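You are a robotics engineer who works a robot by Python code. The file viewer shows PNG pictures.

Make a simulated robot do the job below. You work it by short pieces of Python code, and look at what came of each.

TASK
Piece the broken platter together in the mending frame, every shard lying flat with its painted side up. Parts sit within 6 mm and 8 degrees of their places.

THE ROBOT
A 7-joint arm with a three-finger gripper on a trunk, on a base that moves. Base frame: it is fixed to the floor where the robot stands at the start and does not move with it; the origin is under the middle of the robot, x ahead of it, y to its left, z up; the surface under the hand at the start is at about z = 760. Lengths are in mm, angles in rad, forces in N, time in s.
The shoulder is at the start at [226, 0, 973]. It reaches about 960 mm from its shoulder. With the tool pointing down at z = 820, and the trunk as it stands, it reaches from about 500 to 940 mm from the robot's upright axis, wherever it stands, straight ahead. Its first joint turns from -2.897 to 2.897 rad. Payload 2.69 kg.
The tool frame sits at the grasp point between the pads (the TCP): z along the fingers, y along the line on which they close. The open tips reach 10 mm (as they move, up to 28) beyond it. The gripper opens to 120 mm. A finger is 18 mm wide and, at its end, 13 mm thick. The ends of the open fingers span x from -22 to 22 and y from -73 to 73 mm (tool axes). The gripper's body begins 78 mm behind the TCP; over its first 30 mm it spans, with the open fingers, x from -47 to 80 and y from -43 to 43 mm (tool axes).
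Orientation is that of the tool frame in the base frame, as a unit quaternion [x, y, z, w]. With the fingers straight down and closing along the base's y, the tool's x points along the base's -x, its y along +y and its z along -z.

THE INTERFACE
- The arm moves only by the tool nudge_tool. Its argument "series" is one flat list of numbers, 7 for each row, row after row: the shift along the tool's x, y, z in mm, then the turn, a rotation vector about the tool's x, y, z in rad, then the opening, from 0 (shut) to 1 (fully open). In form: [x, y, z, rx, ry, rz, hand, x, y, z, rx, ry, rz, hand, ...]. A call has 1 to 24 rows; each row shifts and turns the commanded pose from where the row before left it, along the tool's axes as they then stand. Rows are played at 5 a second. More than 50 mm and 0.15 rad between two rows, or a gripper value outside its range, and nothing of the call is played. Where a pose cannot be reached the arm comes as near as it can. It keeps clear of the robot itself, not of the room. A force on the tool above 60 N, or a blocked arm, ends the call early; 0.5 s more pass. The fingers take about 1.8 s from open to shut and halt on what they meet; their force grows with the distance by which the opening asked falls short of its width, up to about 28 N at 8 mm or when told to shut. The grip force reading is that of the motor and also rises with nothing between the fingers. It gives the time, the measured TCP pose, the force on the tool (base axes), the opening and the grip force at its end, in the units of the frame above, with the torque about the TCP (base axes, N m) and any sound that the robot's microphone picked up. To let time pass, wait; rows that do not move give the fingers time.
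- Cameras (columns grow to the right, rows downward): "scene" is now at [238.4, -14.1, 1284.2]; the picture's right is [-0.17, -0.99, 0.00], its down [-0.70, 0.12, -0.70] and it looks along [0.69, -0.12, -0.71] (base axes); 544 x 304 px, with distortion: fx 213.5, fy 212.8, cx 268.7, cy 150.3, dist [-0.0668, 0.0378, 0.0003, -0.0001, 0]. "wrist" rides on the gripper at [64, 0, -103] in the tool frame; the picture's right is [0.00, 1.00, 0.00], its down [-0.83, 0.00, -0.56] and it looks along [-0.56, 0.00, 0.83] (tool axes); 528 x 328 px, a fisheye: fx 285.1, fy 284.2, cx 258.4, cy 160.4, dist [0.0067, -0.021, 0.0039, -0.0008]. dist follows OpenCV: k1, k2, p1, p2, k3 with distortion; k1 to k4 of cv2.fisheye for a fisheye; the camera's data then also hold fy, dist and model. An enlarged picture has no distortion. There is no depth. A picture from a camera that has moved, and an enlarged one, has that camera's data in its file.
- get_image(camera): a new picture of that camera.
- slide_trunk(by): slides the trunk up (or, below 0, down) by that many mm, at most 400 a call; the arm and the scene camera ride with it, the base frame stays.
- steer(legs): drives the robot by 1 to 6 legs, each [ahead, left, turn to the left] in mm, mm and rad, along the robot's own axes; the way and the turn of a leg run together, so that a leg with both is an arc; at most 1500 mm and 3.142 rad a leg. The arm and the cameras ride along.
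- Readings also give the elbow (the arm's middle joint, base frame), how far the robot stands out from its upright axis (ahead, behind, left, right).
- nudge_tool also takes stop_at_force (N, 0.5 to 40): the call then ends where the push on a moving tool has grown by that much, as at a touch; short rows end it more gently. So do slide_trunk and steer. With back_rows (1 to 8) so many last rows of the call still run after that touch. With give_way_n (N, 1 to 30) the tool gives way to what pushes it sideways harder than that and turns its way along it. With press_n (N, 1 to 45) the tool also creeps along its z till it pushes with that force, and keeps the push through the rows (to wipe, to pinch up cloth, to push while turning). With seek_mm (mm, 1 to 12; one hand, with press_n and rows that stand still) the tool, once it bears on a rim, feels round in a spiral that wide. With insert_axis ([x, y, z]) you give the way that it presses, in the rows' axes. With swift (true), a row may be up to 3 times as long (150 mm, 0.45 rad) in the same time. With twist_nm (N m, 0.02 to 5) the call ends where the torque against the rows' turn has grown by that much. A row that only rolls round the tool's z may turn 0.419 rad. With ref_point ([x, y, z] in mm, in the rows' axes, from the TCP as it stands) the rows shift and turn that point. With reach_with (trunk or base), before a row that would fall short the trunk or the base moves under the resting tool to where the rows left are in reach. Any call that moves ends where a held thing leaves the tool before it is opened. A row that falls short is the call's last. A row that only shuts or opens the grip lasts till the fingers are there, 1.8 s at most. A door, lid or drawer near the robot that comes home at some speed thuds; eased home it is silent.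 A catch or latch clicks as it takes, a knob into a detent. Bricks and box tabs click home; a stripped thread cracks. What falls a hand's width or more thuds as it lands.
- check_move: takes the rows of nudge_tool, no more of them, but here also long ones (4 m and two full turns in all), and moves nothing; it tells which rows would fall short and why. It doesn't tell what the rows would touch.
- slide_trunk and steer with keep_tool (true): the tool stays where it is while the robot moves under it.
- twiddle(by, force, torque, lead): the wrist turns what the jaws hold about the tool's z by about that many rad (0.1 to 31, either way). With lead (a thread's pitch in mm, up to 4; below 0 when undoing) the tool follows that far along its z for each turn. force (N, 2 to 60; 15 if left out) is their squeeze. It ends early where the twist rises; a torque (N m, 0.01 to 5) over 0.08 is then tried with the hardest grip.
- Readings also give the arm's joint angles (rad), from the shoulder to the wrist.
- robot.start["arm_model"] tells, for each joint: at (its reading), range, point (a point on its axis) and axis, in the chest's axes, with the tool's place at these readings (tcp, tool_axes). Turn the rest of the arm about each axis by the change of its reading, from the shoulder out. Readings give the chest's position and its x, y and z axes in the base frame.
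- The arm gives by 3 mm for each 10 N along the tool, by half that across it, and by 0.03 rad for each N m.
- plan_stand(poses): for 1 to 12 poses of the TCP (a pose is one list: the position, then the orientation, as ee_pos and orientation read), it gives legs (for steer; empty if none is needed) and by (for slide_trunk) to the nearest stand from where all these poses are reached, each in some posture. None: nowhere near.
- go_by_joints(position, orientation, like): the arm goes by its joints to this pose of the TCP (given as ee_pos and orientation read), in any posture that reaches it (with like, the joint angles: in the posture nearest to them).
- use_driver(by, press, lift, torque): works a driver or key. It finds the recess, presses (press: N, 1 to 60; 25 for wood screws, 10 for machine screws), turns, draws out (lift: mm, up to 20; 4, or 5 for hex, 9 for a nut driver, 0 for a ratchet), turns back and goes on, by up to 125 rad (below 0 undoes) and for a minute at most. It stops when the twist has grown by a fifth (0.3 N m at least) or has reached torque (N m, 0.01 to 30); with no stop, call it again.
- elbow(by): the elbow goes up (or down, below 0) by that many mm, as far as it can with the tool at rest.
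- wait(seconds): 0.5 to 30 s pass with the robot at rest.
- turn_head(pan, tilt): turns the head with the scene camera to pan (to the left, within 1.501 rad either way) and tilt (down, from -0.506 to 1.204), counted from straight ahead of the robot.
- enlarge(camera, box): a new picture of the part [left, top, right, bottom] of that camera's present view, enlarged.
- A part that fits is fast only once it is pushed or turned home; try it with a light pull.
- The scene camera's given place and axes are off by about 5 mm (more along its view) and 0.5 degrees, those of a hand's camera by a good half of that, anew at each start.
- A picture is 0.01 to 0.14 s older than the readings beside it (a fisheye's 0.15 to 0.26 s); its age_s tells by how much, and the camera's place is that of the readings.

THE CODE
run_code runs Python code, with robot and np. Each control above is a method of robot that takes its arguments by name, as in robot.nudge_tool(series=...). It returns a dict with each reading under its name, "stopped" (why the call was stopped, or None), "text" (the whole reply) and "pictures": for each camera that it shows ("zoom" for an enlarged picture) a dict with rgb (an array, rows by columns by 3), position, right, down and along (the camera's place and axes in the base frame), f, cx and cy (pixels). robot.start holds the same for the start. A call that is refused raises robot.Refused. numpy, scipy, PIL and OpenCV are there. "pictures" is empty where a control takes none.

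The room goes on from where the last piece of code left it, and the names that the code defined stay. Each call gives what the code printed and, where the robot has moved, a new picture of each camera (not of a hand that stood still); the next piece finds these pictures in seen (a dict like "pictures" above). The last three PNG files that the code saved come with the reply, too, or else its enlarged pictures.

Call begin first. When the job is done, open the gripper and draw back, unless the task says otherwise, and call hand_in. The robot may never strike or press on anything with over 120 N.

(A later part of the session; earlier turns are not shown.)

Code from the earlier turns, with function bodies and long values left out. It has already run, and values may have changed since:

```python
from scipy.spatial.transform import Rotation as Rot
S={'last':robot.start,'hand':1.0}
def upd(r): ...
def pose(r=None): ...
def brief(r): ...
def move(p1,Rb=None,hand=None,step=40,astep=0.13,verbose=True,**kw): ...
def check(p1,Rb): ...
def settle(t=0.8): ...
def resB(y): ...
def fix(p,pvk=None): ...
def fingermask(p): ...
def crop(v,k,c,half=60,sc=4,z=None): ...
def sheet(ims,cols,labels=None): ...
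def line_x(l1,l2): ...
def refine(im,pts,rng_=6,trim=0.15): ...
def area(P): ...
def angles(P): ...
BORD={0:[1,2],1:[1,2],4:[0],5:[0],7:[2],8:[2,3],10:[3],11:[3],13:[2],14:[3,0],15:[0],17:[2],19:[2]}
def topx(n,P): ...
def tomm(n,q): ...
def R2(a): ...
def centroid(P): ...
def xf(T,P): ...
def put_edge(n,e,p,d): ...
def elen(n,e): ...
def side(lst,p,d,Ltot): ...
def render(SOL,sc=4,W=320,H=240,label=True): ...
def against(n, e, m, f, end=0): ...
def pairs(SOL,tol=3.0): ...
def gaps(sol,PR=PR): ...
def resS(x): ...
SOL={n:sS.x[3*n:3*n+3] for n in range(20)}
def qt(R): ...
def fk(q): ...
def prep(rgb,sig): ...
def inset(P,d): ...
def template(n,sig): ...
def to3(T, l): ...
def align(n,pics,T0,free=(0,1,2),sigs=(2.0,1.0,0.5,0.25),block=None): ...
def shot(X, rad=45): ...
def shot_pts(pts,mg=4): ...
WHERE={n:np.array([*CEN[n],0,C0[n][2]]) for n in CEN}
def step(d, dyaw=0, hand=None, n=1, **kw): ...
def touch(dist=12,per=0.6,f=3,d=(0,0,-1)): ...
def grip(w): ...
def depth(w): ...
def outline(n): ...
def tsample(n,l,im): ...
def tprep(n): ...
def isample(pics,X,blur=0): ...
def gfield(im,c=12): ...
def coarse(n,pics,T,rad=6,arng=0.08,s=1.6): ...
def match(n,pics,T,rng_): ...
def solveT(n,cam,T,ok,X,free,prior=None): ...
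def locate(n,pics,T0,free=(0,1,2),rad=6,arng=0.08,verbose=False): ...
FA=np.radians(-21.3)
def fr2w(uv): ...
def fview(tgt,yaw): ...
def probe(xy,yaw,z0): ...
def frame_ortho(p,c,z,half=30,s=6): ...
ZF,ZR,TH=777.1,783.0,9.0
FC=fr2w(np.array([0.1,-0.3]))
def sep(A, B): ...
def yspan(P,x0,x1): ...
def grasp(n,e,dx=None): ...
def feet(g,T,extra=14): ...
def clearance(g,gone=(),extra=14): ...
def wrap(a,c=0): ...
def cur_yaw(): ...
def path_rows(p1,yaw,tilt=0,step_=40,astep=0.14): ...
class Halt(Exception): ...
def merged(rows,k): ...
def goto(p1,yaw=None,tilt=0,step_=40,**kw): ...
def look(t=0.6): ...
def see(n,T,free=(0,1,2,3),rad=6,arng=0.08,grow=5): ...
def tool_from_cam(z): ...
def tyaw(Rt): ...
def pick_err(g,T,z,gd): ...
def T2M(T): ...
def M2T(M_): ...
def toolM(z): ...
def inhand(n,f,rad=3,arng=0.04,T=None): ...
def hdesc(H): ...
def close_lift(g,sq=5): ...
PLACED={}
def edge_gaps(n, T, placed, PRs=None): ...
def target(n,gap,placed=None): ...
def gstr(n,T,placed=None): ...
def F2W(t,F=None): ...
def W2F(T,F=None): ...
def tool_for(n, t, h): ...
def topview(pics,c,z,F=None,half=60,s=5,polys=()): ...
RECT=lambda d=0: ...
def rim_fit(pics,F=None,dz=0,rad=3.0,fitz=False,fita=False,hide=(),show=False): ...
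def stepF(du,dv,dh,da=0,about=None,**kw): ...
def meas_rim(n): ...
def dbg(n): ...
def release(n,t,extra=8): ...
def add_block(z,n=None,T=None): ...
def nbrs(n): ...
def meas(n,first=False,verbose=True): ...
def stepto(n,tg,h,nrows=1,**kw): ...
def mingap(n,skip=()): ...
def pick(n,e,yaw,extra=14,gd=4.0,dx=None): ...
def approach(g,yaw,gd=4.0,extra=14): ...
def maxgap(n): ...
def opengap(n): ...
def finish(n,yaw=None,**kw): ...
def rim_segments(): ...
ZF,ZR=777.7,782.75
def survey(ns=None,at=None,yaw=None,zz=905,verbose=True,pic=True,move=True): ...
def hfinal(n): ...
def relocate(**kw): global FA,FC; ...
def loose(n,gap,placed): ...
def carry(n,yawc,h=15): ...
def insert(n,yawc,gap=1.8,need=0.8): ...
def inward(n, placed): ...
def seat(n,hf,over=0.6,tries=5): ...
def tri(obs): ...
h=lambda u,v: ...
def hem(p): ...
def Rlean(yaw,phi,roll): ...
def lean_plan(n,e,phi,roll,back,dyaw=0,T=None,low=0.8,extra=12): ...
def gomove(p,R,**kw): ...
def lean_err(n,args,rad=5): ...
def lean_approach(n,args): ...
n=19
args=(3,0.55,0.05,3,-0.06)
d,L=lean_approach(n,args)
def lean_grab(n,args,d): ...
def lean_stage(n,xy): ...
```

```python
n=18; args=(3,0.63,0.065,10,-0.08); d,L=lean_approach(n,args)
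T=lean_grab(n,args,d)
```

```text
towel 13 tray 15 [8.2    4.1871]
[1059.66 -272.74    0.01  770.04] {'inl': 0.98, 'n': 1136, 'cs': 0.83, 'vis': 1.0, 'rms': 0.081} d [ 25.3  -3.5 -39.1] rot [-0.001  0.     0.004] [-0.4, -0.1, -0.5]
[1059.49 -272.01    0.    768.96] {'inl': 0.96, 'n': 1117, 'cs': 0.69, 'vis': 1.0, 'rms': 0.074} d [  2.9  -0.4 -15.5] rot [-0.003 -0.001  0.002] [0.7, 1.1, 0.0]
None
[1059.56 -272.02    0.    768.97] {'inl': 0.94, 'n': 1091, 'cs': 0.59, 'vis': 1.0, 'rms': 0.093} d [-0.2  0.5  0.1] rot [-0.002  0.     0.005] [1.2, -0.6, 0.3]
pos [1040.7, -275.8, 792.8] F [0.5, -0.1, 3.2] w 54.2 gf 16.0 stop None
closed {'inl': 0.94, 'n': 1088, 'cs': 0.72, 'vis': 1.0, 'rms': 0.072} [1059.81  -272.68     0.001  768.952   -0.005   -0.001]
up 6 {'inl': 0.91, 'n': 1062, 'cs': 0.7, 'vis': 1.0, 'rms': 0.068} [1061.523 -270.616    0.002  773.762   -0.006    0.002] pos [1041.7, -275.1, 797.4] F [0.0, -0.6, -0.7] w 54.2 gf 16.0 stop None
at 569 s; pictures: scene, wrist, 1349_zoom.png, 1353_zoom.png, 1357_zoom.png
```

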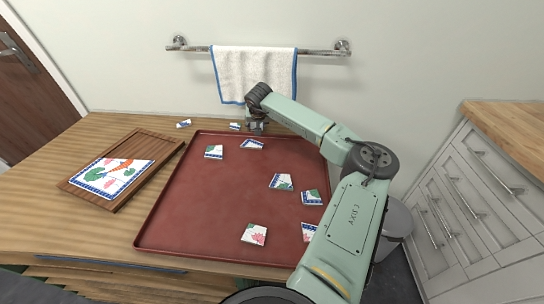

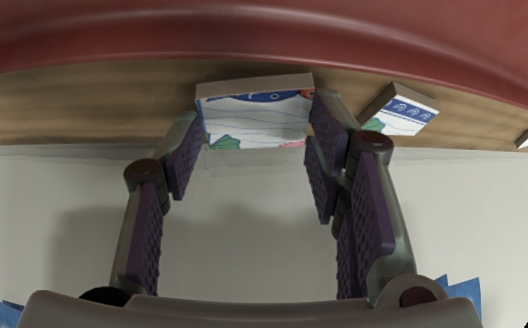

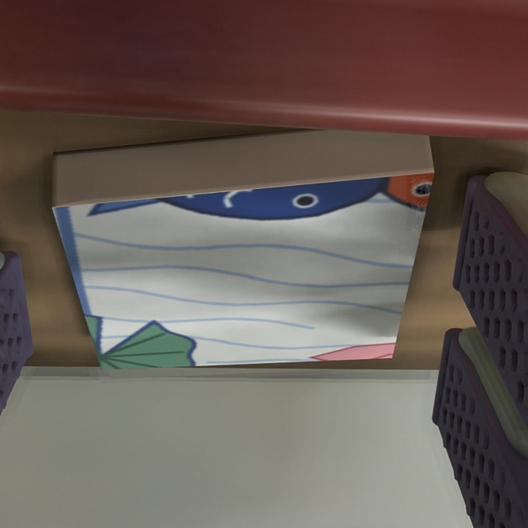

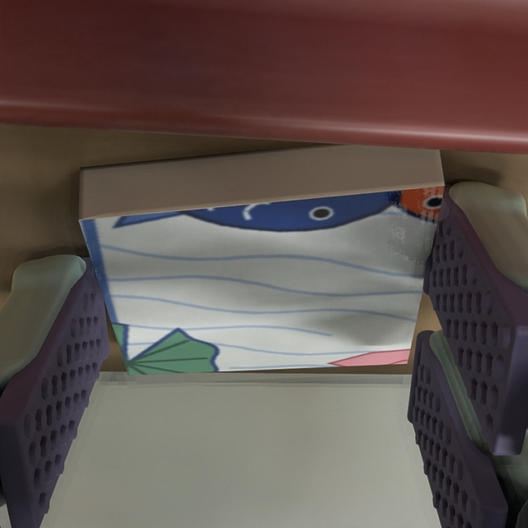

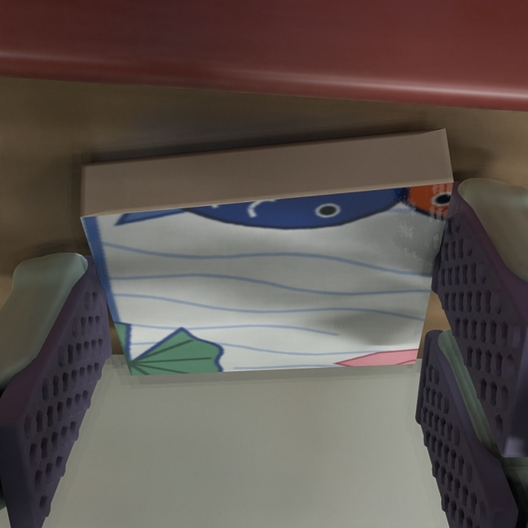

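```python
lean_stage(18,[790,-110])
n=17; args=(3,0.63,0.085,6,-0.06); d,L=lean_approach(n,args)
T=lean_grab(n,args,d)
```

```text
out 0.93 [ 948.692 -272.304    0.001  812.208   -0.005    0.001]
over 0.95 [ 790.741 -110.992   -0.002  779.558   -0.007    0.001]
pos [771.1, -114.0, 798.5] F [-0.6, -0.2, -0.3] w 54.2 gf 15.8 stop stopped in row 15: the
staged [ 790.77 -110.34    0.01  774.34] {'inl': 0.98, 'n': 1136, 'cs': 0.87, 'vis': 1.0, 'rms': 0.08}
towel 14 tray 15 [8.2    4.4956]
[1061.75 -182.99    0.    769.26] {'inl': 0.98, 'n': 811, 'cs': 0.86, 'vis': 1.0, 'rms': 0.08} d [ 24.2  -2.3 -37.6] rot [-0.002  0.     0.002] [-0.9, -0.5, 1.3]
[1061.76 -183.22    0.    768.79] {'inl': 0.97, 'n': 803, 'cs': 0.73, 'vis': 1.0, 'rms': 0.078} d [  2.8  -0.6 -14.2] rot [-0.004  0.002  0.   ] [-0.3, 0.1, -0.4]
None
[1061.98 -183.14    0.    769.83] {'inl': 0.93, 'n': 770, 'cs': 0.69, 'vis': 1.0, 'rms': 0.089} d [0.3 0.6 0.1] rot [-0.001 -0.     0.005] [0.0, -0.1, 0.2]
pos [1045.8, -186.8, 795.1] F [0.6, 0.1, 0.4] w 43.9 gf 13.4 stop None
closed {'inl': 0.91, 'n': 751, 'cs': 0.7, 'vis': 1.0, 'rms': 0.082} [1062.289 -184.437    0.002  769.821   -0.006    0.001]
up 6 {'inl': 0.89, 'n': 736, 'cs': 0.71, 'vis': 1.0, 'rms': 0.081} [1062.365 -185.555    0.003  775.042   -0.007   -0.001] pos [1046.8, -186.8, 800.4] F [-0.4, -0.5, -0.2] w 43.9 gf 12.7 stop None
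at 598 s; pictures: scene, wrist, 1398_zoom.png, 1402_zoom.png, 1406_zoom.png
```

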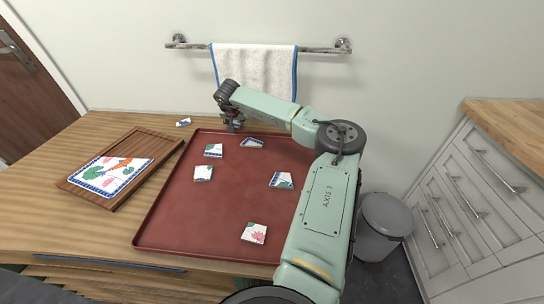

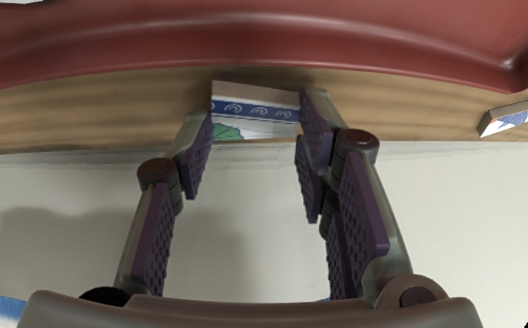

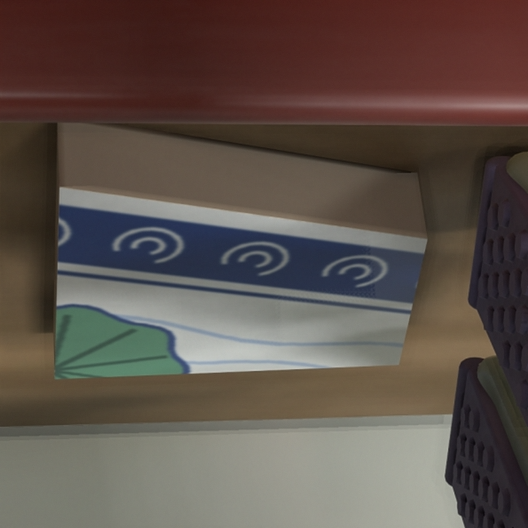

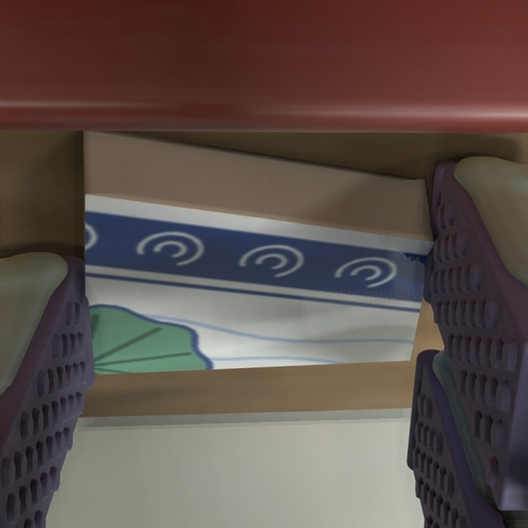

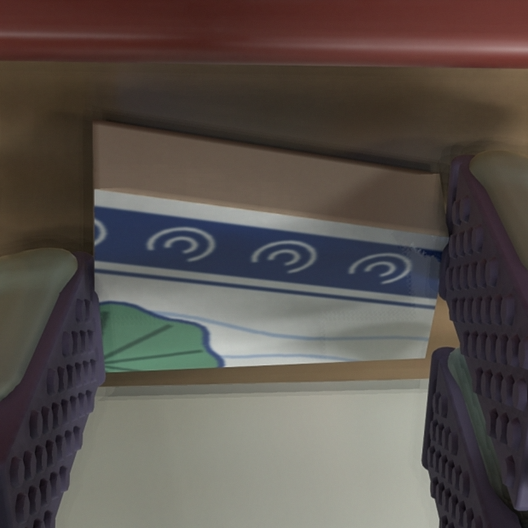

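```python
lean_stage(17,[820,-235])
goto([780,-235,905],-0.3)
b=S['last']['robot x, y, heading']; print(b)
r=upd(robot.steer(legs=[[0,20-b[1],0],[135-b[0],0,0]])); print(r['text'])
relocate(yaw=FA,at=fr2w([-50,0]))
```

```text
out 0.88 [ 951.868 -185.565    0.006  811.125   -0.006    0.002]
over 0.85 [ 818.084 -234.13     0.004  781.475    0.001    0.002]
pos [802.0, -237.1, 798.8] F [0.5, 0.4, 0.9] w 43.9 gf 12.6 stop stopped in row 17: the fo
staged [ 819.7  -235.82    0.01  774.87] {'inl': 0.95, 'n': 788, 'cs': 0.8, 'vis': 1.0, 'rms': 0.076}
[96.5, -319.0, 0.0]
t: 617.6
ee_pos: [815.1, 100.0, 904.8]
orientation: [0.149, 0.989, 0.002, 0.003]
force: [-0.8, 0.6, 0.0]
ft_torque: [-0.02, 0.02, 0.02]
gripper_width: 56.1
grasp_force: 0.0
joint angles: [0.792, 1.881, -1.351, 1.845, -1.215, 1.684, -1.731]
elbow: [625.3, -206.0, 1089.6]
trunk travel left (down, up): [-547.0, 66.0]
robot x, y, heading: [136.4, 9.7, 0.0]
stands out: [728.0, 306.0, 306.0, 306.0]
chest position: [262.1, 11.1, 970.6]
chest axes: [[1.0, 0.003, -0.0003], [-0.003, 1.0, 0.0001], [0.0003, -0.0001, 1.0]]
head pan, tilt: [-0.002, 0.75]
rim {'n': 103, 'nu': 41, 'nv': 62, 'sc': 0.71, 'x': array([-0.5   , -0.1   , -0.0008,  1.    ])} dz 1.0 [840.769 168.231  -0.372]
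1 ok [ 0.4  0.6 -0.2] z 0.0 top:[0.1 0.0] left:[1.1 1.1] 0.99
10 ok [0.5 1.  0. ] z 0.2 1:[0.1 0.3] left:[1.2 1.1] 0.91
5 ok [-0.4  0.9 -0.2] z -0.1 1:[-0.1 -0.1] top:[-0.1 0.0] 0.96
12 ok [-0.2  1.1 -0.3] z -0.2 1:[-0.3 -0.2] 10:[0.3 -0.3] 0.94
9 ok [-0.5  1.5 -0.5] z -0.1 5:[-0.0 -0.1] 12:[0.4 0.5] 0.87
0 ok [0.5 0.6 0.1] z 0.0 10:[1.0 0.8] bottom:[1.4 1.4] left:[1.1 1.1] 0.96
13 ok [-0.2  1.1  0.1] z -0.1 0:[-0.1 -0.1] 10:[-0.1 0.1] 12:[0.6 0.6] bottom:[1.8 1.7] 0.92
2 ok [-0.8  1.3  0.3] z 0.0 13:[-0.1 -0.1] 12:[-0.0 -0.1] 9:[0.9 0.7] 0.86
6 ok [-1.2  1.2  0.5] z 0.2 2:[-0.1 0.1] 9:[0.9 -0.1] 0.94
15 ok [-0.9  1.7  0.3] z -0.2 13:[-0.2 -0.1] 2:[0.4 -0.4] bottom:[2.5 2.4] 0.95
7 ok [-1.2  1.7 -0. ] z 0.0 15:[-0.3 0.6] 2:[-0.0 0.1] 6:[-0.0 0.1] bottom:[2.5 2.3] 0.98
shift [-2.1 -0.8] -0.0008
at 620 s; pictures: scene, wrist, top.png
```

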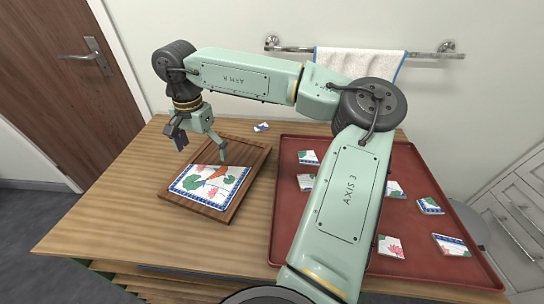

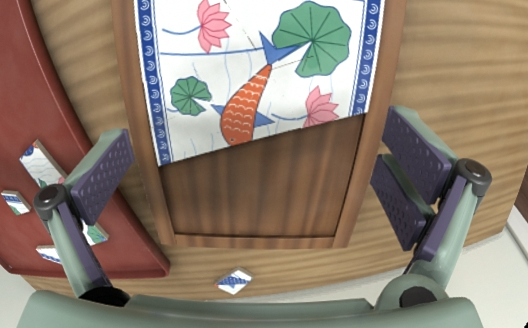

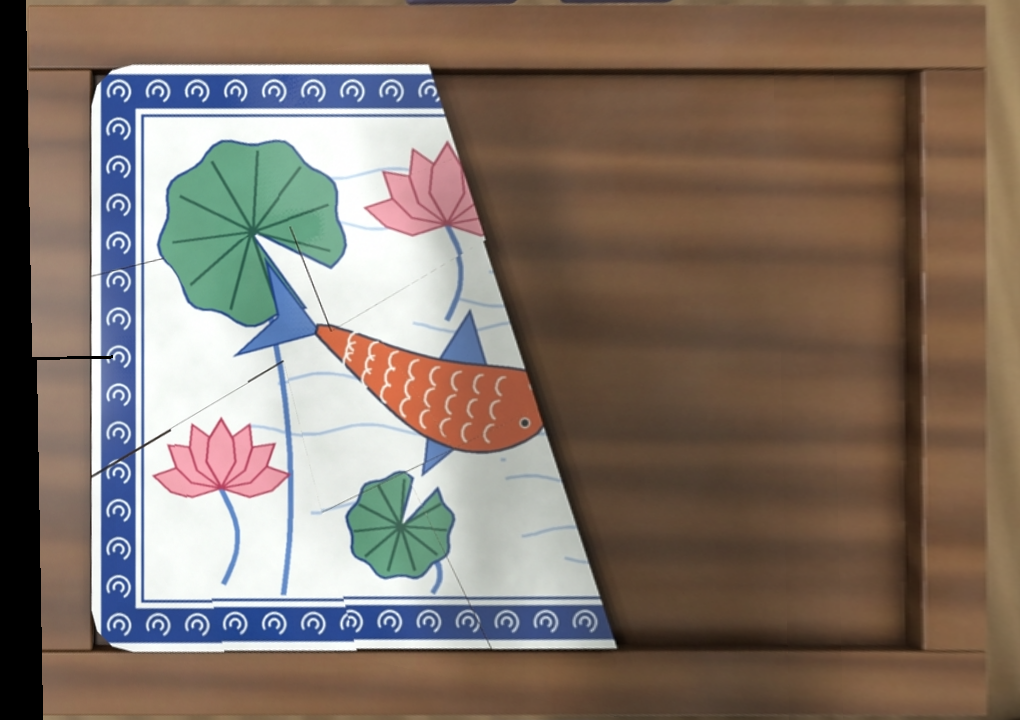

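```python
n=16; args=(3,0.42,0.03,0,0.0); L=lean_plan(n,*args); print(L['p'],L['yaw'],'wrist at',L['p']-L['R'][:,2]*235)
d,L=lean_approach(n,args)
T=lean_grab(n,args,d)
```

```text
[1073.7745   43.8912  795.371 ] -0.9092304518454624 wrist at [1009.8264  115.5449 1009.8504]
towel -51 tray 56 [8.2    4.0379]
[1081.04   39.18   -0.    769.45] {'inl': 0.9, 'n': 810, 'cs': 0.74, 'vis': 1.0, 'rms': 0.078} d [ 30.6  -4.3 -38.9] rot [-0.004  0.004 -0.005] [-0.2, 0.3, -0.4]
[1081.91   39.64    0.    770.65] {'inl': 0.98, 'n': 877, 'cs': 0.38, 'vis': 1.0, 'rms': 0.079} d [  2.8  -1.5 -13.4] rot [-0.003  0.005 -0.005] [0.5, 0.9, 1.2]
None
[1080.86   39.81    0.    770.74] {'inl': 0.96, 'n': 866, 'cs': 0.55, 'vis': 1.0, 'rms': 0.084} d [ 0.2  1.8 -0.6] rot [-0.006  0.003 -0.005] [0.1, 0.3, 0.0]
pos [1077.4, 39.7, 794.5] F [0.1, -0.2, 0.5] w 37.2 gf 17.1 stop None
closed {'inl': 0.94, 'n': 845, 'cs': 0.75, 'vis': 1.0, 'rms': 0.085} [1080.001   38.277    0.003  770.401   -0.005    0.005]
up 6 {'inl': 0.92, 'n': 829, 'cs': 0.72, 'vis': 1.0, 'rms': 0.086} [1081.128   39.719    0.002  775.537   -0.004    0.005] pos [1077.4, 41.3, 802.2] F [0.1, 0.6, -0.4] w 37.2 gf 17.0 stop None
at 634 s; pictures: scene, wrist, 1459_zoom.png, 1463_zoom.png, 1467_zoom.png
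```

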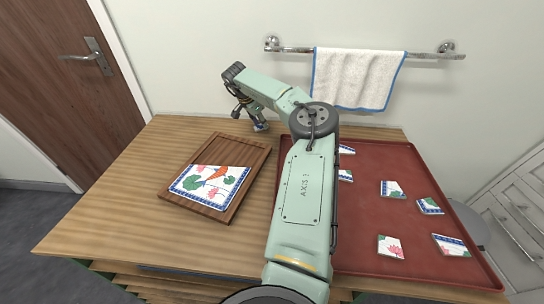

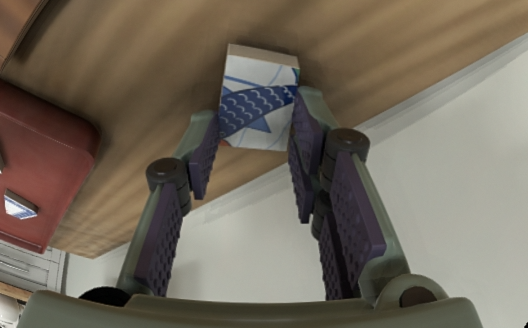

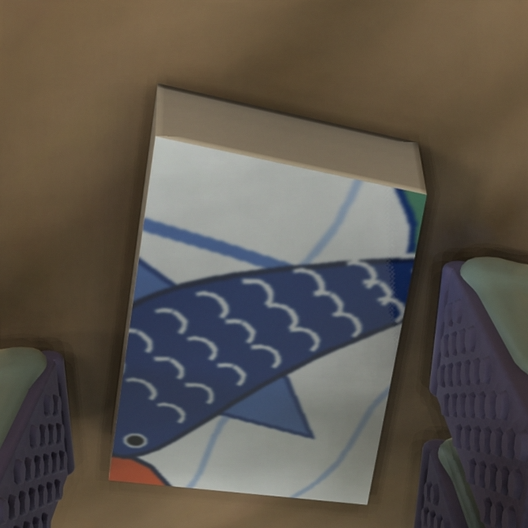

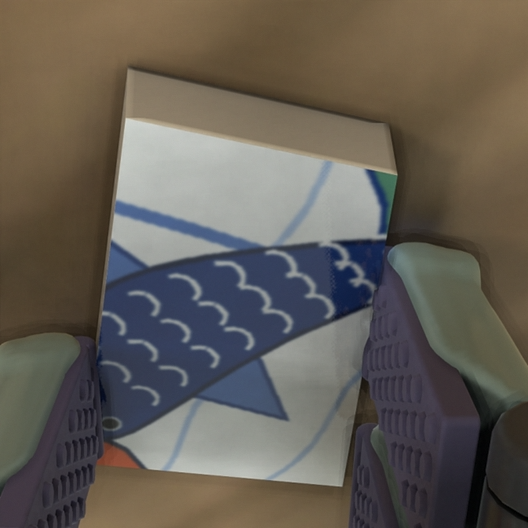

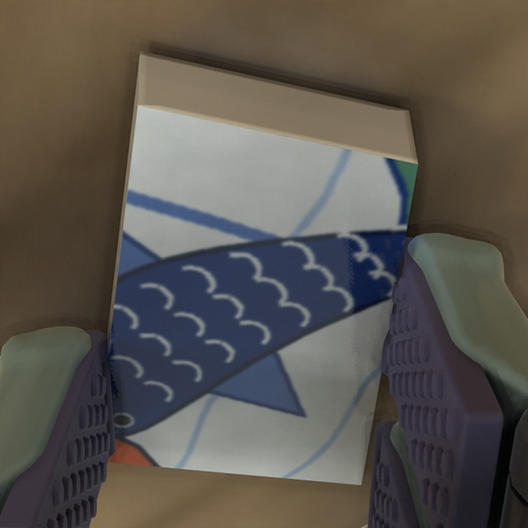

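```python
lean_stage(16,[715,-225])
goto([720,-225,880],-1.2)
for n_ in (4,18,17,3,14,16,11,19,8):
    for e in range(4):
        g=grasp(n_,e); cl=clearance(g)
        if g['wedge']<24: print(n_,e,'w %.0f wedge %.0f'%(g['w'],g['wedge']),'clear %.0f %s'%cl,'pick %.2f place %.2f'%(wrap(g['yaw']+WHERE[n_][2],-2.8),wrap(g['yaw']+SOL[n_][2]+FA,-2.1)),end=' | ')
    print()
```

```text
out 0.89 [970.425  41.515   0.005 812.636  -0.006   0.009]
over 0.92 [ 717.265 -227.397    0.001  780.298    0.      -0.002]
pos [715.0, -224.1, 800.2] F [1.0, -0.5, -0.3] w 37.2 gf 16.4 stop stopped in row 13: the 
staged [ 717.57 -225.21    0.    773.6 ] {'inl': 0.98, 'n': 884, 'cs': 0.88, 'vis': 1.0, 'rms': 0.071}
4 0 w 47 wedge 12 clear 17 tray pick -1.85 place -0.37 | 4 1 w 62 wedge 6 clear -8 tray pick -3.21 place -1.74 | 4 2 w 47 wedge 12 clear 22 tray pick -4.78 place -3.30 | 4 3 w 63 wedge 6 clear -9 tray pick 0.03 place -4.78 | 
18 0 w 63 wedge 6 clear 22 19 pick -1.54 place -0.17 | 18 1 w 57 wedge 6 clear 44 tray pick -3.11 place -1.74 | 18 2 w 63 wedge 6 clear 23 19 pick -4.56 place -3.20 | 18 3 w 57 wedge 6 clear 43 tray pick 0.14 place -4.78 | 
17 0 w 44 wedge 17 clear 20 16 pick -1.61 place -3.22 | 17 1 w 48 wedge 12 clear 31 19 pick -3.27 place -4.88 | 17 2 w 44 wedge 17 clear 19 16 pick -5.05 place -0.37 | 17 3 w 48 wedge 12 clear 26 19 pick 0.08 place -1.53 | 
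3 0 w 48 wedge 2 clear 18 tray pick -1.86 place -0.08 | 3 1 w 56 wedge 13 clear 38 tray pick -3.32 place -1.54 | 3 2 w 48 wedge 2 clear 17 tray pick -4.96 place -3.18 | 3 3 w 56 wedge 13 clear 40 tray pick -0.40 place -4.90 | 
14 0 w 46 wedge 23 clear 8 tray pick -2.09 place -1.94 | 14 1 w 78 wedge 19 clear 38 tray pick -3.33 place -3.19 | 14 2 w 47 wedge 23 clear 7 tray pick -4.84 place -4.69 | 14 3 w 76 wedge 19 clear 7 tray pick -0.52 place -0.37 | 
16 0 w 63 wedge 4 clear 28 17 pick -2.66 place -4.77 | 16 1 w 38 wedge 11 clear 43 17 pick -4.23 place -0.05 | 16 2 w 63 wedge 4 clear 45 17 pick -5.87 place -1.69 | 16 3 w 38 wedge 11 clear 38 17 pick -0.90 place -3.01 | 
11 0 w 59 wedge 4 clear 50 8 pick -1.65 place -4.77 | 11 2 w 59 wedge 4 clear 39 8 pick -4.86 place -1.70 | 
19 0 w 68 wedge 15 clear 19 18 pick -1.48 place -4.83 | 19 1 w 63 wedge 9 clear 41 14 pick -2.98 place -0.05 | 19 2 w 68 wedge 15 clear 20 18 pick -4.87 place -1.94 | 19 3 w 63 wedge 9 clear 36 14 pick 0.01 place -3.34 | 
8 0 w 53 wedge 15 clear 20 11 pick -1.34 place -4.83 | 8 1 w 56 wedge 10 clear -1 tray pick -2.99 place -0.20 | 8 2 w 53 wedge 15 clear 24 tray pick -4.74 place -1.95 | 8 3 w 56 wedge 10 clear 0 tray pick -0.02 place -3.51 |
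at 651 s; pictures: scene, wrist, 1473_zoom.png, 1480_zoom.png, 1488_zoom.png
```

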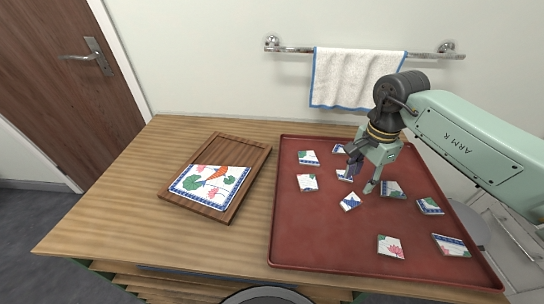

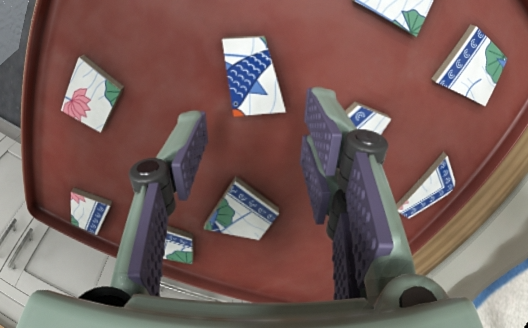

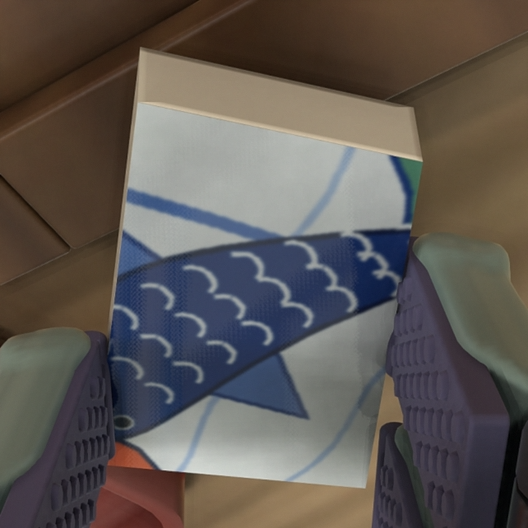

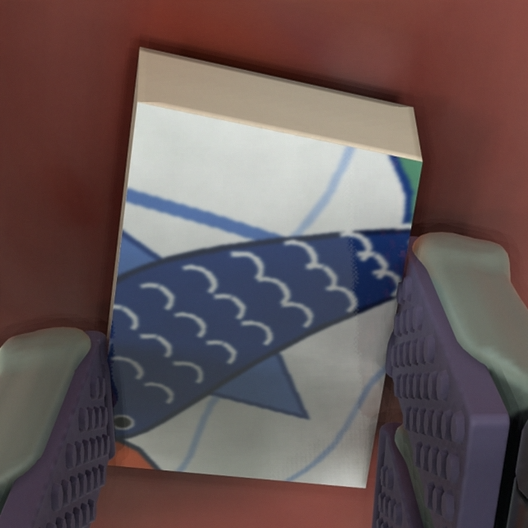

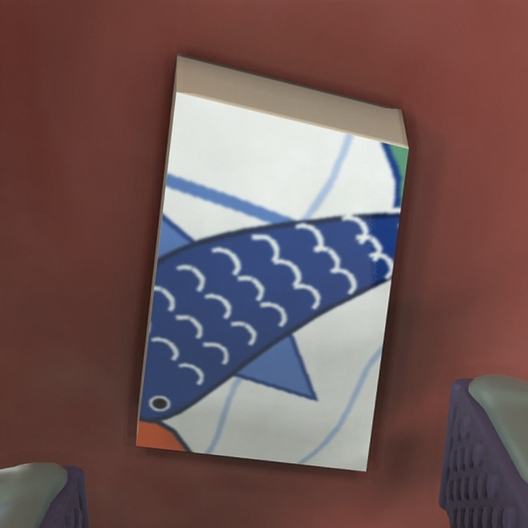

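```python
n=4; g=pick(4,0,-1.85,gd=4.0); hf=insert(n,-0.37); ok=seat(n,hf,over=0.9); print(ok)
if ok: finish(n,yaw=FA,at=fr2w([-40,10]))
```

```text
hover [ 588.89 -438.6     0.    774.46] 1.0 [  1.1   1.5 -20.4] -0.001
low 1.0 [-0.1 -0.1 -8.9] -0.001
down 1.0 [ 0.9  0.2 -0.6] -0.001
down 1.0 [-0.2  0.3  0.4] -0.001
pos [588.2, -439.0, 798.4] F [-0.1, -0.7, -0.2] w 46.8 gf 16.7 stop None
closed {'inl': 0.99, 'n': 1128, 'cs': 0.89, 'vis': 1.0, 'rms': 0.054} in hand xyz [ 0.1  2.1 23.2] depth 4.3 tilt [-0.001 -0.   ] yaw 1.851 w 46.8 gf 16.7
lifted {'inl': 0.97, 'n': 1107, 'cs': 0.84, 'vis': 1.0, 'rms': 0.054} in hand xyz [ 0.1  2.1 23.2] depth 4.3 tilt [-0.001 -0.   ] yaw 1.851 w 46.8 gf 15.6 [0.1, -0.4, -0.3]
h 15.7 5:[0.8 1.0] 9:[0.6 0.7] top:[3.0 2.9] da 0.003 | seen {5: 753, 9: 515, 6: 652} rim (10, 12, [1.2, -0.2]) F [0.5, 0.4, -0.5] dep 4.2 tilt 0.006
h 11.5 5:[1.0 1.2] 9:[0.8 0.9] top:[2.9 2.8] da 0.003 | seen {5: 736, 9: 504, 6: 645} rim (10, 12, [1.0, -0.2]) F [0.1, 0.1, 0.0] dep 4.3 tilt 0.006
hf 1.1
h 1.8 5:[2.8 2.9] 9:[2.6 2.6] top:[0.4 0.3] da 0.003 | seen {5: 719, 9: 506, 6: 631} rim (10, 13, [1.8, -0.0]) F [-0.5, 0.6, 0.6] dep 4.3 tilt 0.004
h 1.6 5:[-0.2 0.1] 9:[-0.4 -0.3] top:[0.3 0.3] da 0.002 | seen {5: 755, 9: 483, 6: 635} rim (10, 12, [1.5, 0.4]) F [1.7, -1.1, 0.2] dep 4.2 tilt 0.005
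True
released: 0 []
rim {'n': 99, 'nu': 41, 'nv': 58, 'sc': 0.68, 'x': array([-0.15  ,  0.2   ,  0.0004,  0.9   ])} dz 0.5 [842.739 168.415  -0.372]
1 ok [ 0.5  0.5 -0.2] z 0.5 top:[0.1 0.1] left:[1.1 1.2] 0.99
10 ok [0.6 0.8 0.1] z 0.3 1:[0.2 0.4] left:[1.3 1.2] 0.92
5 ok [-0.3  0.8 -0.2] z 0.2 1:[-0.0 -0.1] top:[-0.0 0.1] 0.95
12 ok [-0.1  0.9 -0.3] z -0.0 1:[-0.2 -0.1] 10:[0.3 -0.3] 0.94
9 ok [-0.3  1.4 -0.5] z -0.0 5:[0.0 -0.0] 12:[0.4 0.5] 0.86
0 ok [0.6 0.4 0.1] z -0.0 10:[1.0 0.8] bottom:[1.2 1.2] left:[1.3 1.2] 0.96
13 ok [-0.   0.9  0.1] z -0.2 0:[-0.1 -0.1] 10:[-0.1 0.1] 12:[0.6 0.6] bottom:[1.6 1.6] 0.93
2 ok [-0.7  1.1  0.3] z 0.0 13:[-0.1 -0.1] 12:[-0.0 -0.1] 9:[0.9 0.7] 0.86
6 ok [-1.1  1.   0.5] z 0.2 2:[-0.1 0.1] 9:[0.9 -0.1] 0.94
15 ok [-0.8  1.5  0.3] z -0.5 13:[-0.2 -0.1] 2:[0.4 -0.4] bottom:[2.4 2.3] 0.95
7 ok [-1.2  1.6 -0. ] z -0.3 15:[-0.3 0.6] 2:[-0.1 -0.0] 6:[-0.1 0.1] bottom:[2.4 2.2] 0.98
4 ok [-0.8  0.6  0. ] z 0.1 5:[-0.1 0.1] 9:[-0.4 -0.3] top:[0.1 0.2] 0.98
at 679 s; pictures: scene, wrist, top.png
```

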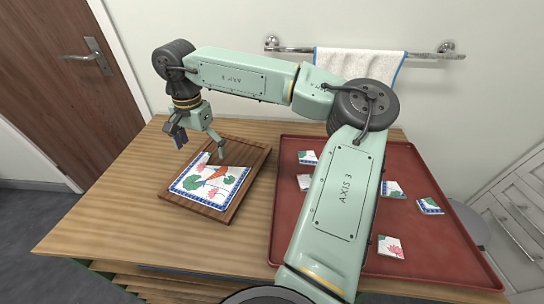

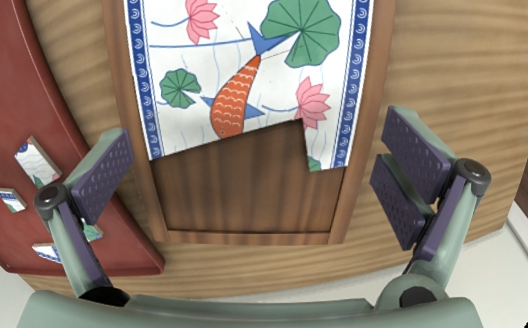

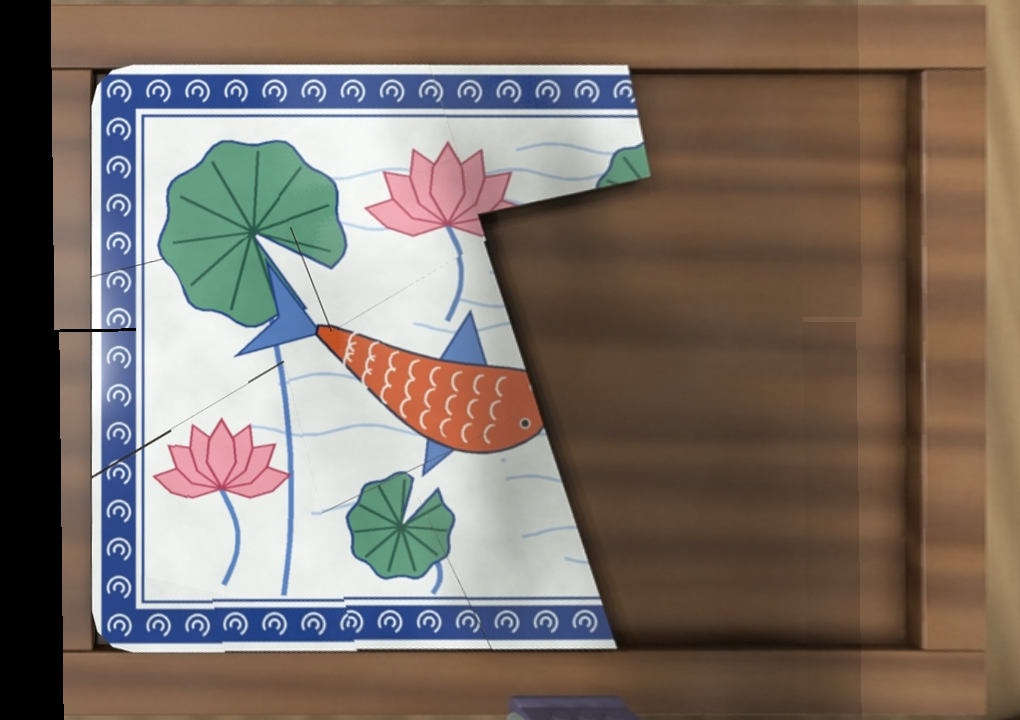

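```python
n=18; g=pick(18,0,-1.54,gd=3.7); hf=insert(n,-0.17); ok=seat(n,hf,over=0.9); print(ok)
if ok: finish(n,yaw=FA,at=fr2w([50,10]),ns=[4,5,9,6,7,18,15,2])
```

```text
hover [ 791.12 -110.95    0.    775.26] 0.99 [  3.7   2.8 -22.5] -0.005
low 0.99 [-1.4 -0.2 -7.7] -0.005
down 0.99 [-1.3 -0.3 -0.9] -0.005
down 0.99 [0.2 0.7 0.6] 0.004
pos [790.0, -110.1, 796.5] F [0.2, -0.3, -0.2] w 63.1 gf 13.6 stop None
closed {'inl': 0.98, 'n': 1141, 'cs': 0.87, 'vis': 1.0, 'rms': 0.064} in hand xyz [ 0.7  1.5 22. ] depth 3.8 tilt [ 0.001 -0.003] yaw 1.544 w 63.1 gf 13.6
lifted {'inl': 0.98, 'n': 1135, 'cs': 0.81, 'vis': 1.0, 'rms': 0.065} in hand xyz [ 0.7  1.5 22. ] depth 3.9 tilt [ 0.002 -0.003] yaw 1.544 w 63.1 gf 13.3 [-1.0, -0.3, -0.9]
h 18.0 4:[2.4 1.9] 9:[0.3 0.3] 6:[1.3 0.6] da -0.002 | seen {9: 464, 2: 390, 6: 679, 7: 394, 4: 427} rim None F [0.7, -0.5, -0.5] dep 3.9 tilt 0.008
h 11.9 4:[2.9 2.4] 9:[2.4 2.4] 6:[3.4 2.8] da -0.001 | seen {9: 454, 2: 368, 6: 679, 7: 394, 4: 436} rim None F [-1.0, 0.5, -0.9] dep 3.9 tilt 0.008
hf 4.7
h 6.1 4:[2.7 2.2] 9:[1.8 1.7] 6:[2.7 2.1] da -0.001 | seen {9: 458, 2: 388, 6: 642, 7: 395, 4: 393} rim None F [0.2, 0.1, -0.2] dep 3.9 tilt 0.008
h 4.6 4:[-0.1 -0.3] 9:[-0.3 -0.3] 6:[0.6 0.1] da 0.002 | seen {9: 458, 2: 411, 6: 633, 7: 393, 4: 331} rim None F [0.7, -2.8, 0.1] dep 3.9 tilt 0.009
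True
released: 0 []
rim {'n': 75, 'nu': 28, 'nv': 47, 'sc': 0.73, 'x': array([ 0.5   , -0.05  ,  0.0012,  0.8   ])} dz -0.6 [842.975 167.422  -0.371]
4 ok [-1.3  0.8 -0. ] z -0.1 5:[-0.2 0.1] 9:[-0.4 -0.3] top:[-0.1 0.0] 0.98
5 ok [-0.7  1.  -0.2] z 0.2 1:[-0.3 -0.4] top:[-0.2 -0.1] 0.59
9 ok [-0.8  1.5 -0.8] z 0.3 5:[0.3 -0.1] 12:[-0.2 0.1] 0.81
6 ok [-1.5  1.1  0.3] z -0.0 2:[-0.0 0.0] 9:[0.9 -0.1] 0.95
7 ok [-1.6  1.6 -0.2] z 0.0 15:[-0.3 0.7] 2:[0.0 0.1] 6:[-0.1 0.1] bottom:[2.3 2.3] 0.98
18 ok [-1.6  0.9 -0.2] z -0.3 4:[0.7 0.1] 9:[-0.2 -0.2] 6:[0.6 0.0] 0.99
15 ok [-1.3  1.7  0.3] z -0.1 13:[-0.7 -0.6] 2:[0.4 -0.4] bottom:[2.5 2.4] 0.96
2 ok [-1.2  1.3  0.3] z 0.1 13:[-0.6 -0.5] 12:[-0.5 -0.5] 9:[1.0 0.7] 0.73
at 706 s; pictures: scene, wrist, top.png
```

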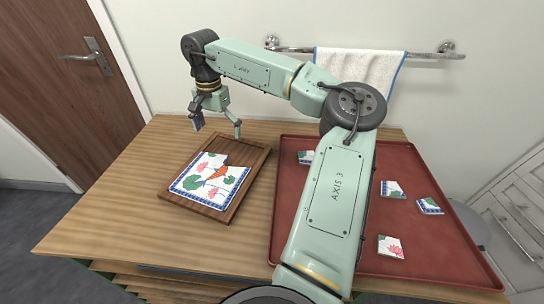

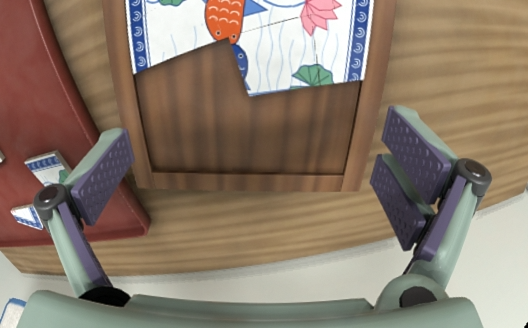

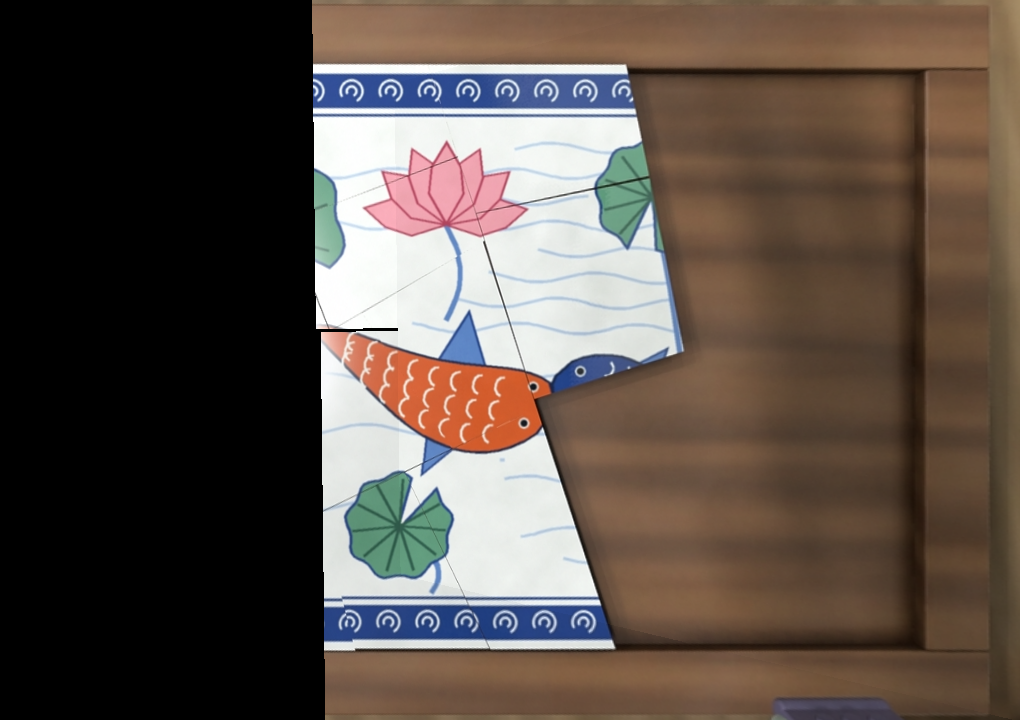

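```python
import inspect
VIRT=dict(PLACED)
for k in(17,3,14): VIRT[k]=target(k,0.1,VIRT); print(k,np.round(VIRT[k]-SOL[k],2),gstr(k,VIRT[k],VIRT))
def meas(n,first=False,verbose=True):
    f=look(); T,q,z,H=inhand(n,f,rad=0 if not first else 3)
    if q['inl']<0.5: T,q,z,H=inhand(n,f,rad=5,arng=0.1)
    if q['inl']<0.3: raise Halt('held shard not seen')
    S['H']=H; RR=S.get('RR',88)
    z2=add_block(shot(np.r_[T[:2],ZF+TH],RR),n,T); dz=(z['position'][2]-103.35-pose()[0][2])/2
    F0=np.r_[FC,FA]; near=[m for m in PLACED if m!=n and np.linalg.norm(PLACED[m][:2]-SOL[n][:2])<RR+7]; Ts={}
    for m in near:
        Tm,qm=locate(m,z2,np.r_[F2W(PLACED[m]),ZF+TH+dz],free=(0,1,2,3),rad=S.get('rad',4.5),arng=0.02)
        if qm['n']>70 and qm['inl']>0.55*qm['vis'] and abs(Tm[3]-ZF-TH-dz)<3.5: Ts[m]=(Tm,qm)
    if Ts:
        ws=np.array([Ts[m][1]['n']*Ts[m][1]['inl'] for m in Ts]+[25.]); zc=np.average([Ts[m][0][3] for m in Ts]+[ZF+TH+dz],weights=ws); dz=zc-ZF-TH
        off=[];an=[];ws=[]
        for m in list(Ts):
            Tm=Ts[m][0]; d=Tm[[0,1,3]]-z2['position']; X=z2['position']+d*(zc-z2['position'][2])/d[2]
            Tm,qm=locate(m,z2,np.r_[X[:2],Tm[2],zc],rad=0); Ts[m]=(Tm,qm); an.append(wrap(Tm[2]-PLACED[m][2]-FA)); ws.append(qm['n']+1)
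        a=FA+np.clip(np.average(an,weights=ws),-.003,.003)*0.5
        F0=np.r_[np.average([Ts[m][0][:2]-R2(a)@PLACED[m][:2] for m in Ts],0,weights=ws),a]
    F=F0; qq=None
    if n in BORD or not Ts:
        S['rimnear']=np.r_[SOL[n][:2],85]
        Fr,_,qq=rim_fit([z2],F0,dz,rad=1.6 if Ts else 3.5); S['rimnear']=None
        if qq['n']>=3: F=np.r_[xf(F0,qq['x'][:2]*[qq['nu']>=4,qq['nv']>=4]),F0[2]]
    pl={m:W2F(F2W(PLACED[m],F0),F) for m in PLACED if m!=n}
    for m in Ts: pl[m]=W2F(Ts[m][0],F)
    for m in pl: pl[m][2]=wrap(pl[m][2],SOL[m][2])
    t=W2F(T,F); t[2]=wrap(t[2],SOL[n][2]); h=T[3]-TH-ZF-dz
    if verbose: print('h %.1f'%h,gstr(n,t,pl),'da %.3f'%(t[2]-SOL[n][2]),'| seen',{m:Ts[m][1]['n'] for m in Ts},'rim',None if not qq or qq['n']<3 else (qq['nu'],qq['nv'],np.round(qq['x'][:2],1).tolist()),'F',S['last']['force'],'dep %.1f tilt %.3f'%(depth(S['last']['gripper_width'])-H[2,3],np.hypot(*T[4:6])))
    S['dbg']=(z2,F,t,dz); S['m']=dict(t=t,h=h,T=T,pl=pl,F=F,seen=list(Ts)); return S['m']
n=14; g=pick(14,0,-2.09,gd=4.0); S['RR']=115
def corner_t(gt,gr): 
    t=SOL[14].copy(); gp=dict(edge_gaps(14,t,{})); return t+[gp['right'].mean()-gr,gp['top'].mean()-gt,0]
p1,yaw=tool_for(n,corner_t(2.5,2.5),15); yaw=wrap(yaw,-1.94); p=pose()[0]
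goto([p[0],p[1],865]); goto([p1[0],p1[1],865],yaw); goto(p1,step_=25); meas(n,True)
stepto(n,corner_t(2.5,2.5),9,nrows=2); dbg(n)
```

```text
17 [-1.66  0.55 -0.  ] 4:[0.1 0.1] 18:[0.2 0.2] top:[0.1 0.2]
3 [-1.88  0.68  0.  ] 17:[0.5 0.0] 18:[-0.0 0.7]
14 [-1.95  0.56 -0.  ] 17:[-0.1 0.4] 3:[0.7 0.2] top:[0.2 0.1] right:[2.6 2.5]
hover [ 940.14 -261.43    0.    775.  ] 0.99 [  0.6  -2.2 -22.3] 0.002
low 0.98 [ 0.4  1.2 -8.8] 0.001
down 0.98 [0.3 0.2 0.7] 0.001
down 0.98 [ 0.2  0.2 -0.5] 0.002
down 0.98 [ 0.2 -0.9 -0.5] 0.001
down 0.98 [0.2 0.3 0.5] -0.007
pos [939.8, -260.1, 797.0] F [0.0, 0.2, -0.1] w 46.3 gf 13.2 stop None
closed {'inl': 0.97, 'n': 1222, 'cs': 0.84, 'vis': 1.0, 'rms': 0.063} in hand xyz [ 0.2  1.9 23.1] depth 4.4 tilt [0.004 0.004] yaw 2.082 w 46.3 gf 13.2
lifted {'inl': 0.94, 'n': 1189, 'cs': 0.81, 'vis': 1.0, 'rms': 0.065} in hand xyz [ 0.2  2.  23. ] depth 4.5 tilt [0.004 0.004] yaw 2.083 w 46.3 gf 13.5 [-0.1, 0.3, 0.0]
h 16.2 top:[3.4 3.5] right:[5.6 5.8] da -0.003 | seen {4: 947, 18: 446} rim (1, 14, [0.9, -0.2]) F [0.0, 0.3, -0.7] dep 4.4 tilt 0.012
h 9.1 top:[1.3 1.4] right:[2.2 2.3] da -0.003 | seen {4: 908, 18: 457} rim (2, 9, [1.0, -0.3]) F [0.0, -0.1, -1.0] dep 4.4 tilt 0.010
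at 727 s; pictures: scene, wrist, a.png
```

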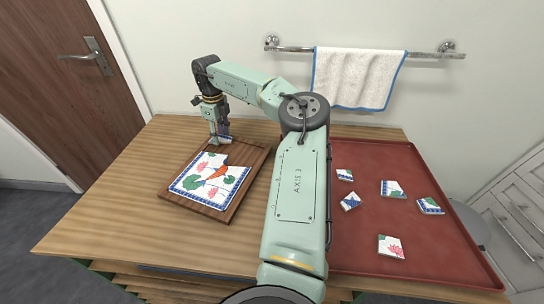

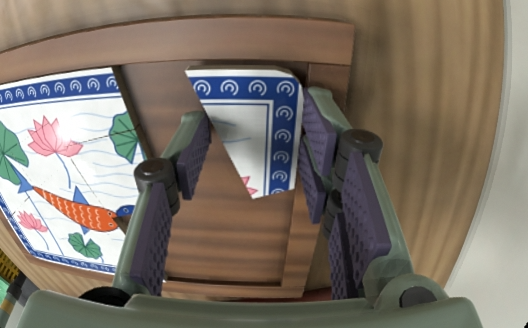

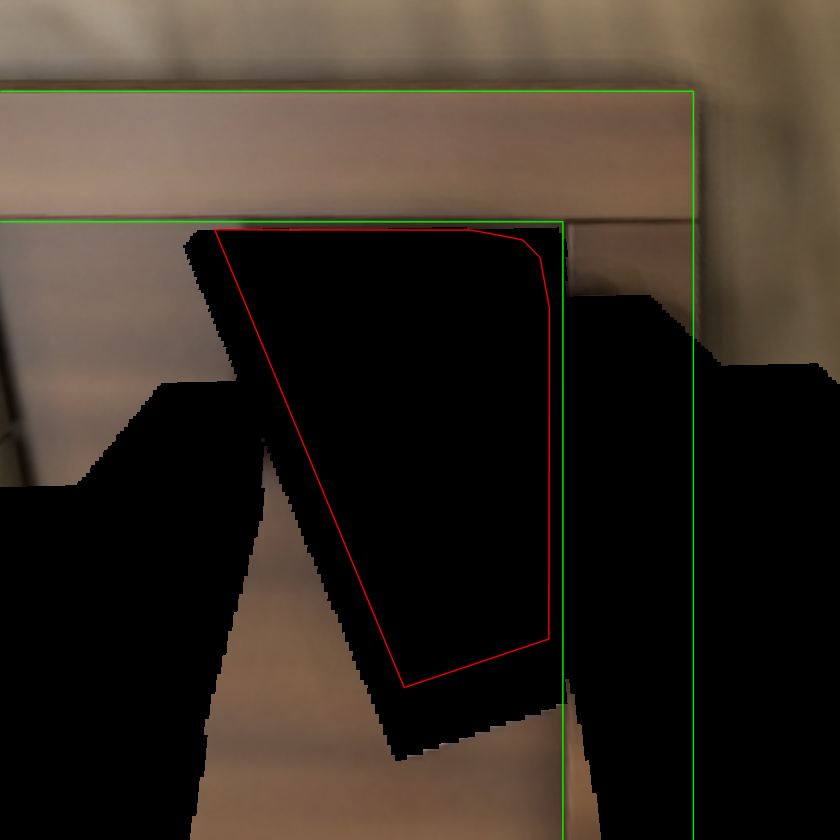

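```python
hf=hfinal(n); print(hf)
stepto(n,corner_t(1.8,2.3),hf+0.6,nrows=6,stop_at_force=3)
for i in range(5):
    stepF(1.05,0,0); m=meas(n)
    Ff=R2(FA).T@np.array(S['last']['force'][:2]); print('   force in frame',Ff.round(1),'rel to 4:',np.round((m['t']-SOL[14])-(m['pl'][4]-SOL[4]),2))
    if Ff[0]<-1.8: break
```

```text
1.1665608822347224
h 2.2 top:[1.6 1.2] right:[2.4 1.9] da 0.006 | seen {4: 930, 18: 495} rim (2, 9, [1.0, -0.3]) F [-0.2, 1.4, 0.0] dep 4.4 tilt 0.009
h 2.0 top:[2.4 2.0] right:[1.0 0.5] da 0.005 | seen {4: 910, 18: 524} rim (2, 9, [1.0, -0.3]) F [-0.7, -0.6, -0.3] dep 4.4 tilt 0.010
   force in frame [-0.4 -0.8] rel to 4: [ 1.2  -2.59  0.01]
h 2.0 top:[2.4 2.0] right:[1.0 0.5] da 0.006 | seen {4: 905, 18: 522} rim (1, 9, [0.6, -0.2]) F [-0.6, 0.7, -0.4] dep 4.4 tilt 0.011
   force in frame [-0.8  0.4] rel to 4: [ 1.23 -2.49  0.  ]
h 2.3 top:[2.6 2.3] right:[-0.4 -0.7] da 0.004 | seen {4: 891, 18: 557} rim (2, 9, [0.4, -0.3]) F [-1.4, 0.5, -1.1] dep 4.4 tilt 0.013
   force in frame [-1.5 -0. ] rel to 4: [ 2.56 -2.92  0.  ]
h 2.3 top:[2.5 2.3] right:[-0.6 -0.8] da 0.002 | seen {4: 912, 18: 558} rim (2, 9, [0.4, -0.3]) F [-3.4, 2.2, -0.8] dep 4.4 tilt 0.016
   force in frame [-4.   0.8] rel to 4: [ 2.66 -2.87  0.  ]
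at 734 s; pictures: scene, wrist, 1696_zoom.png, 1700_zoom.png, 1701_zoom.png
```

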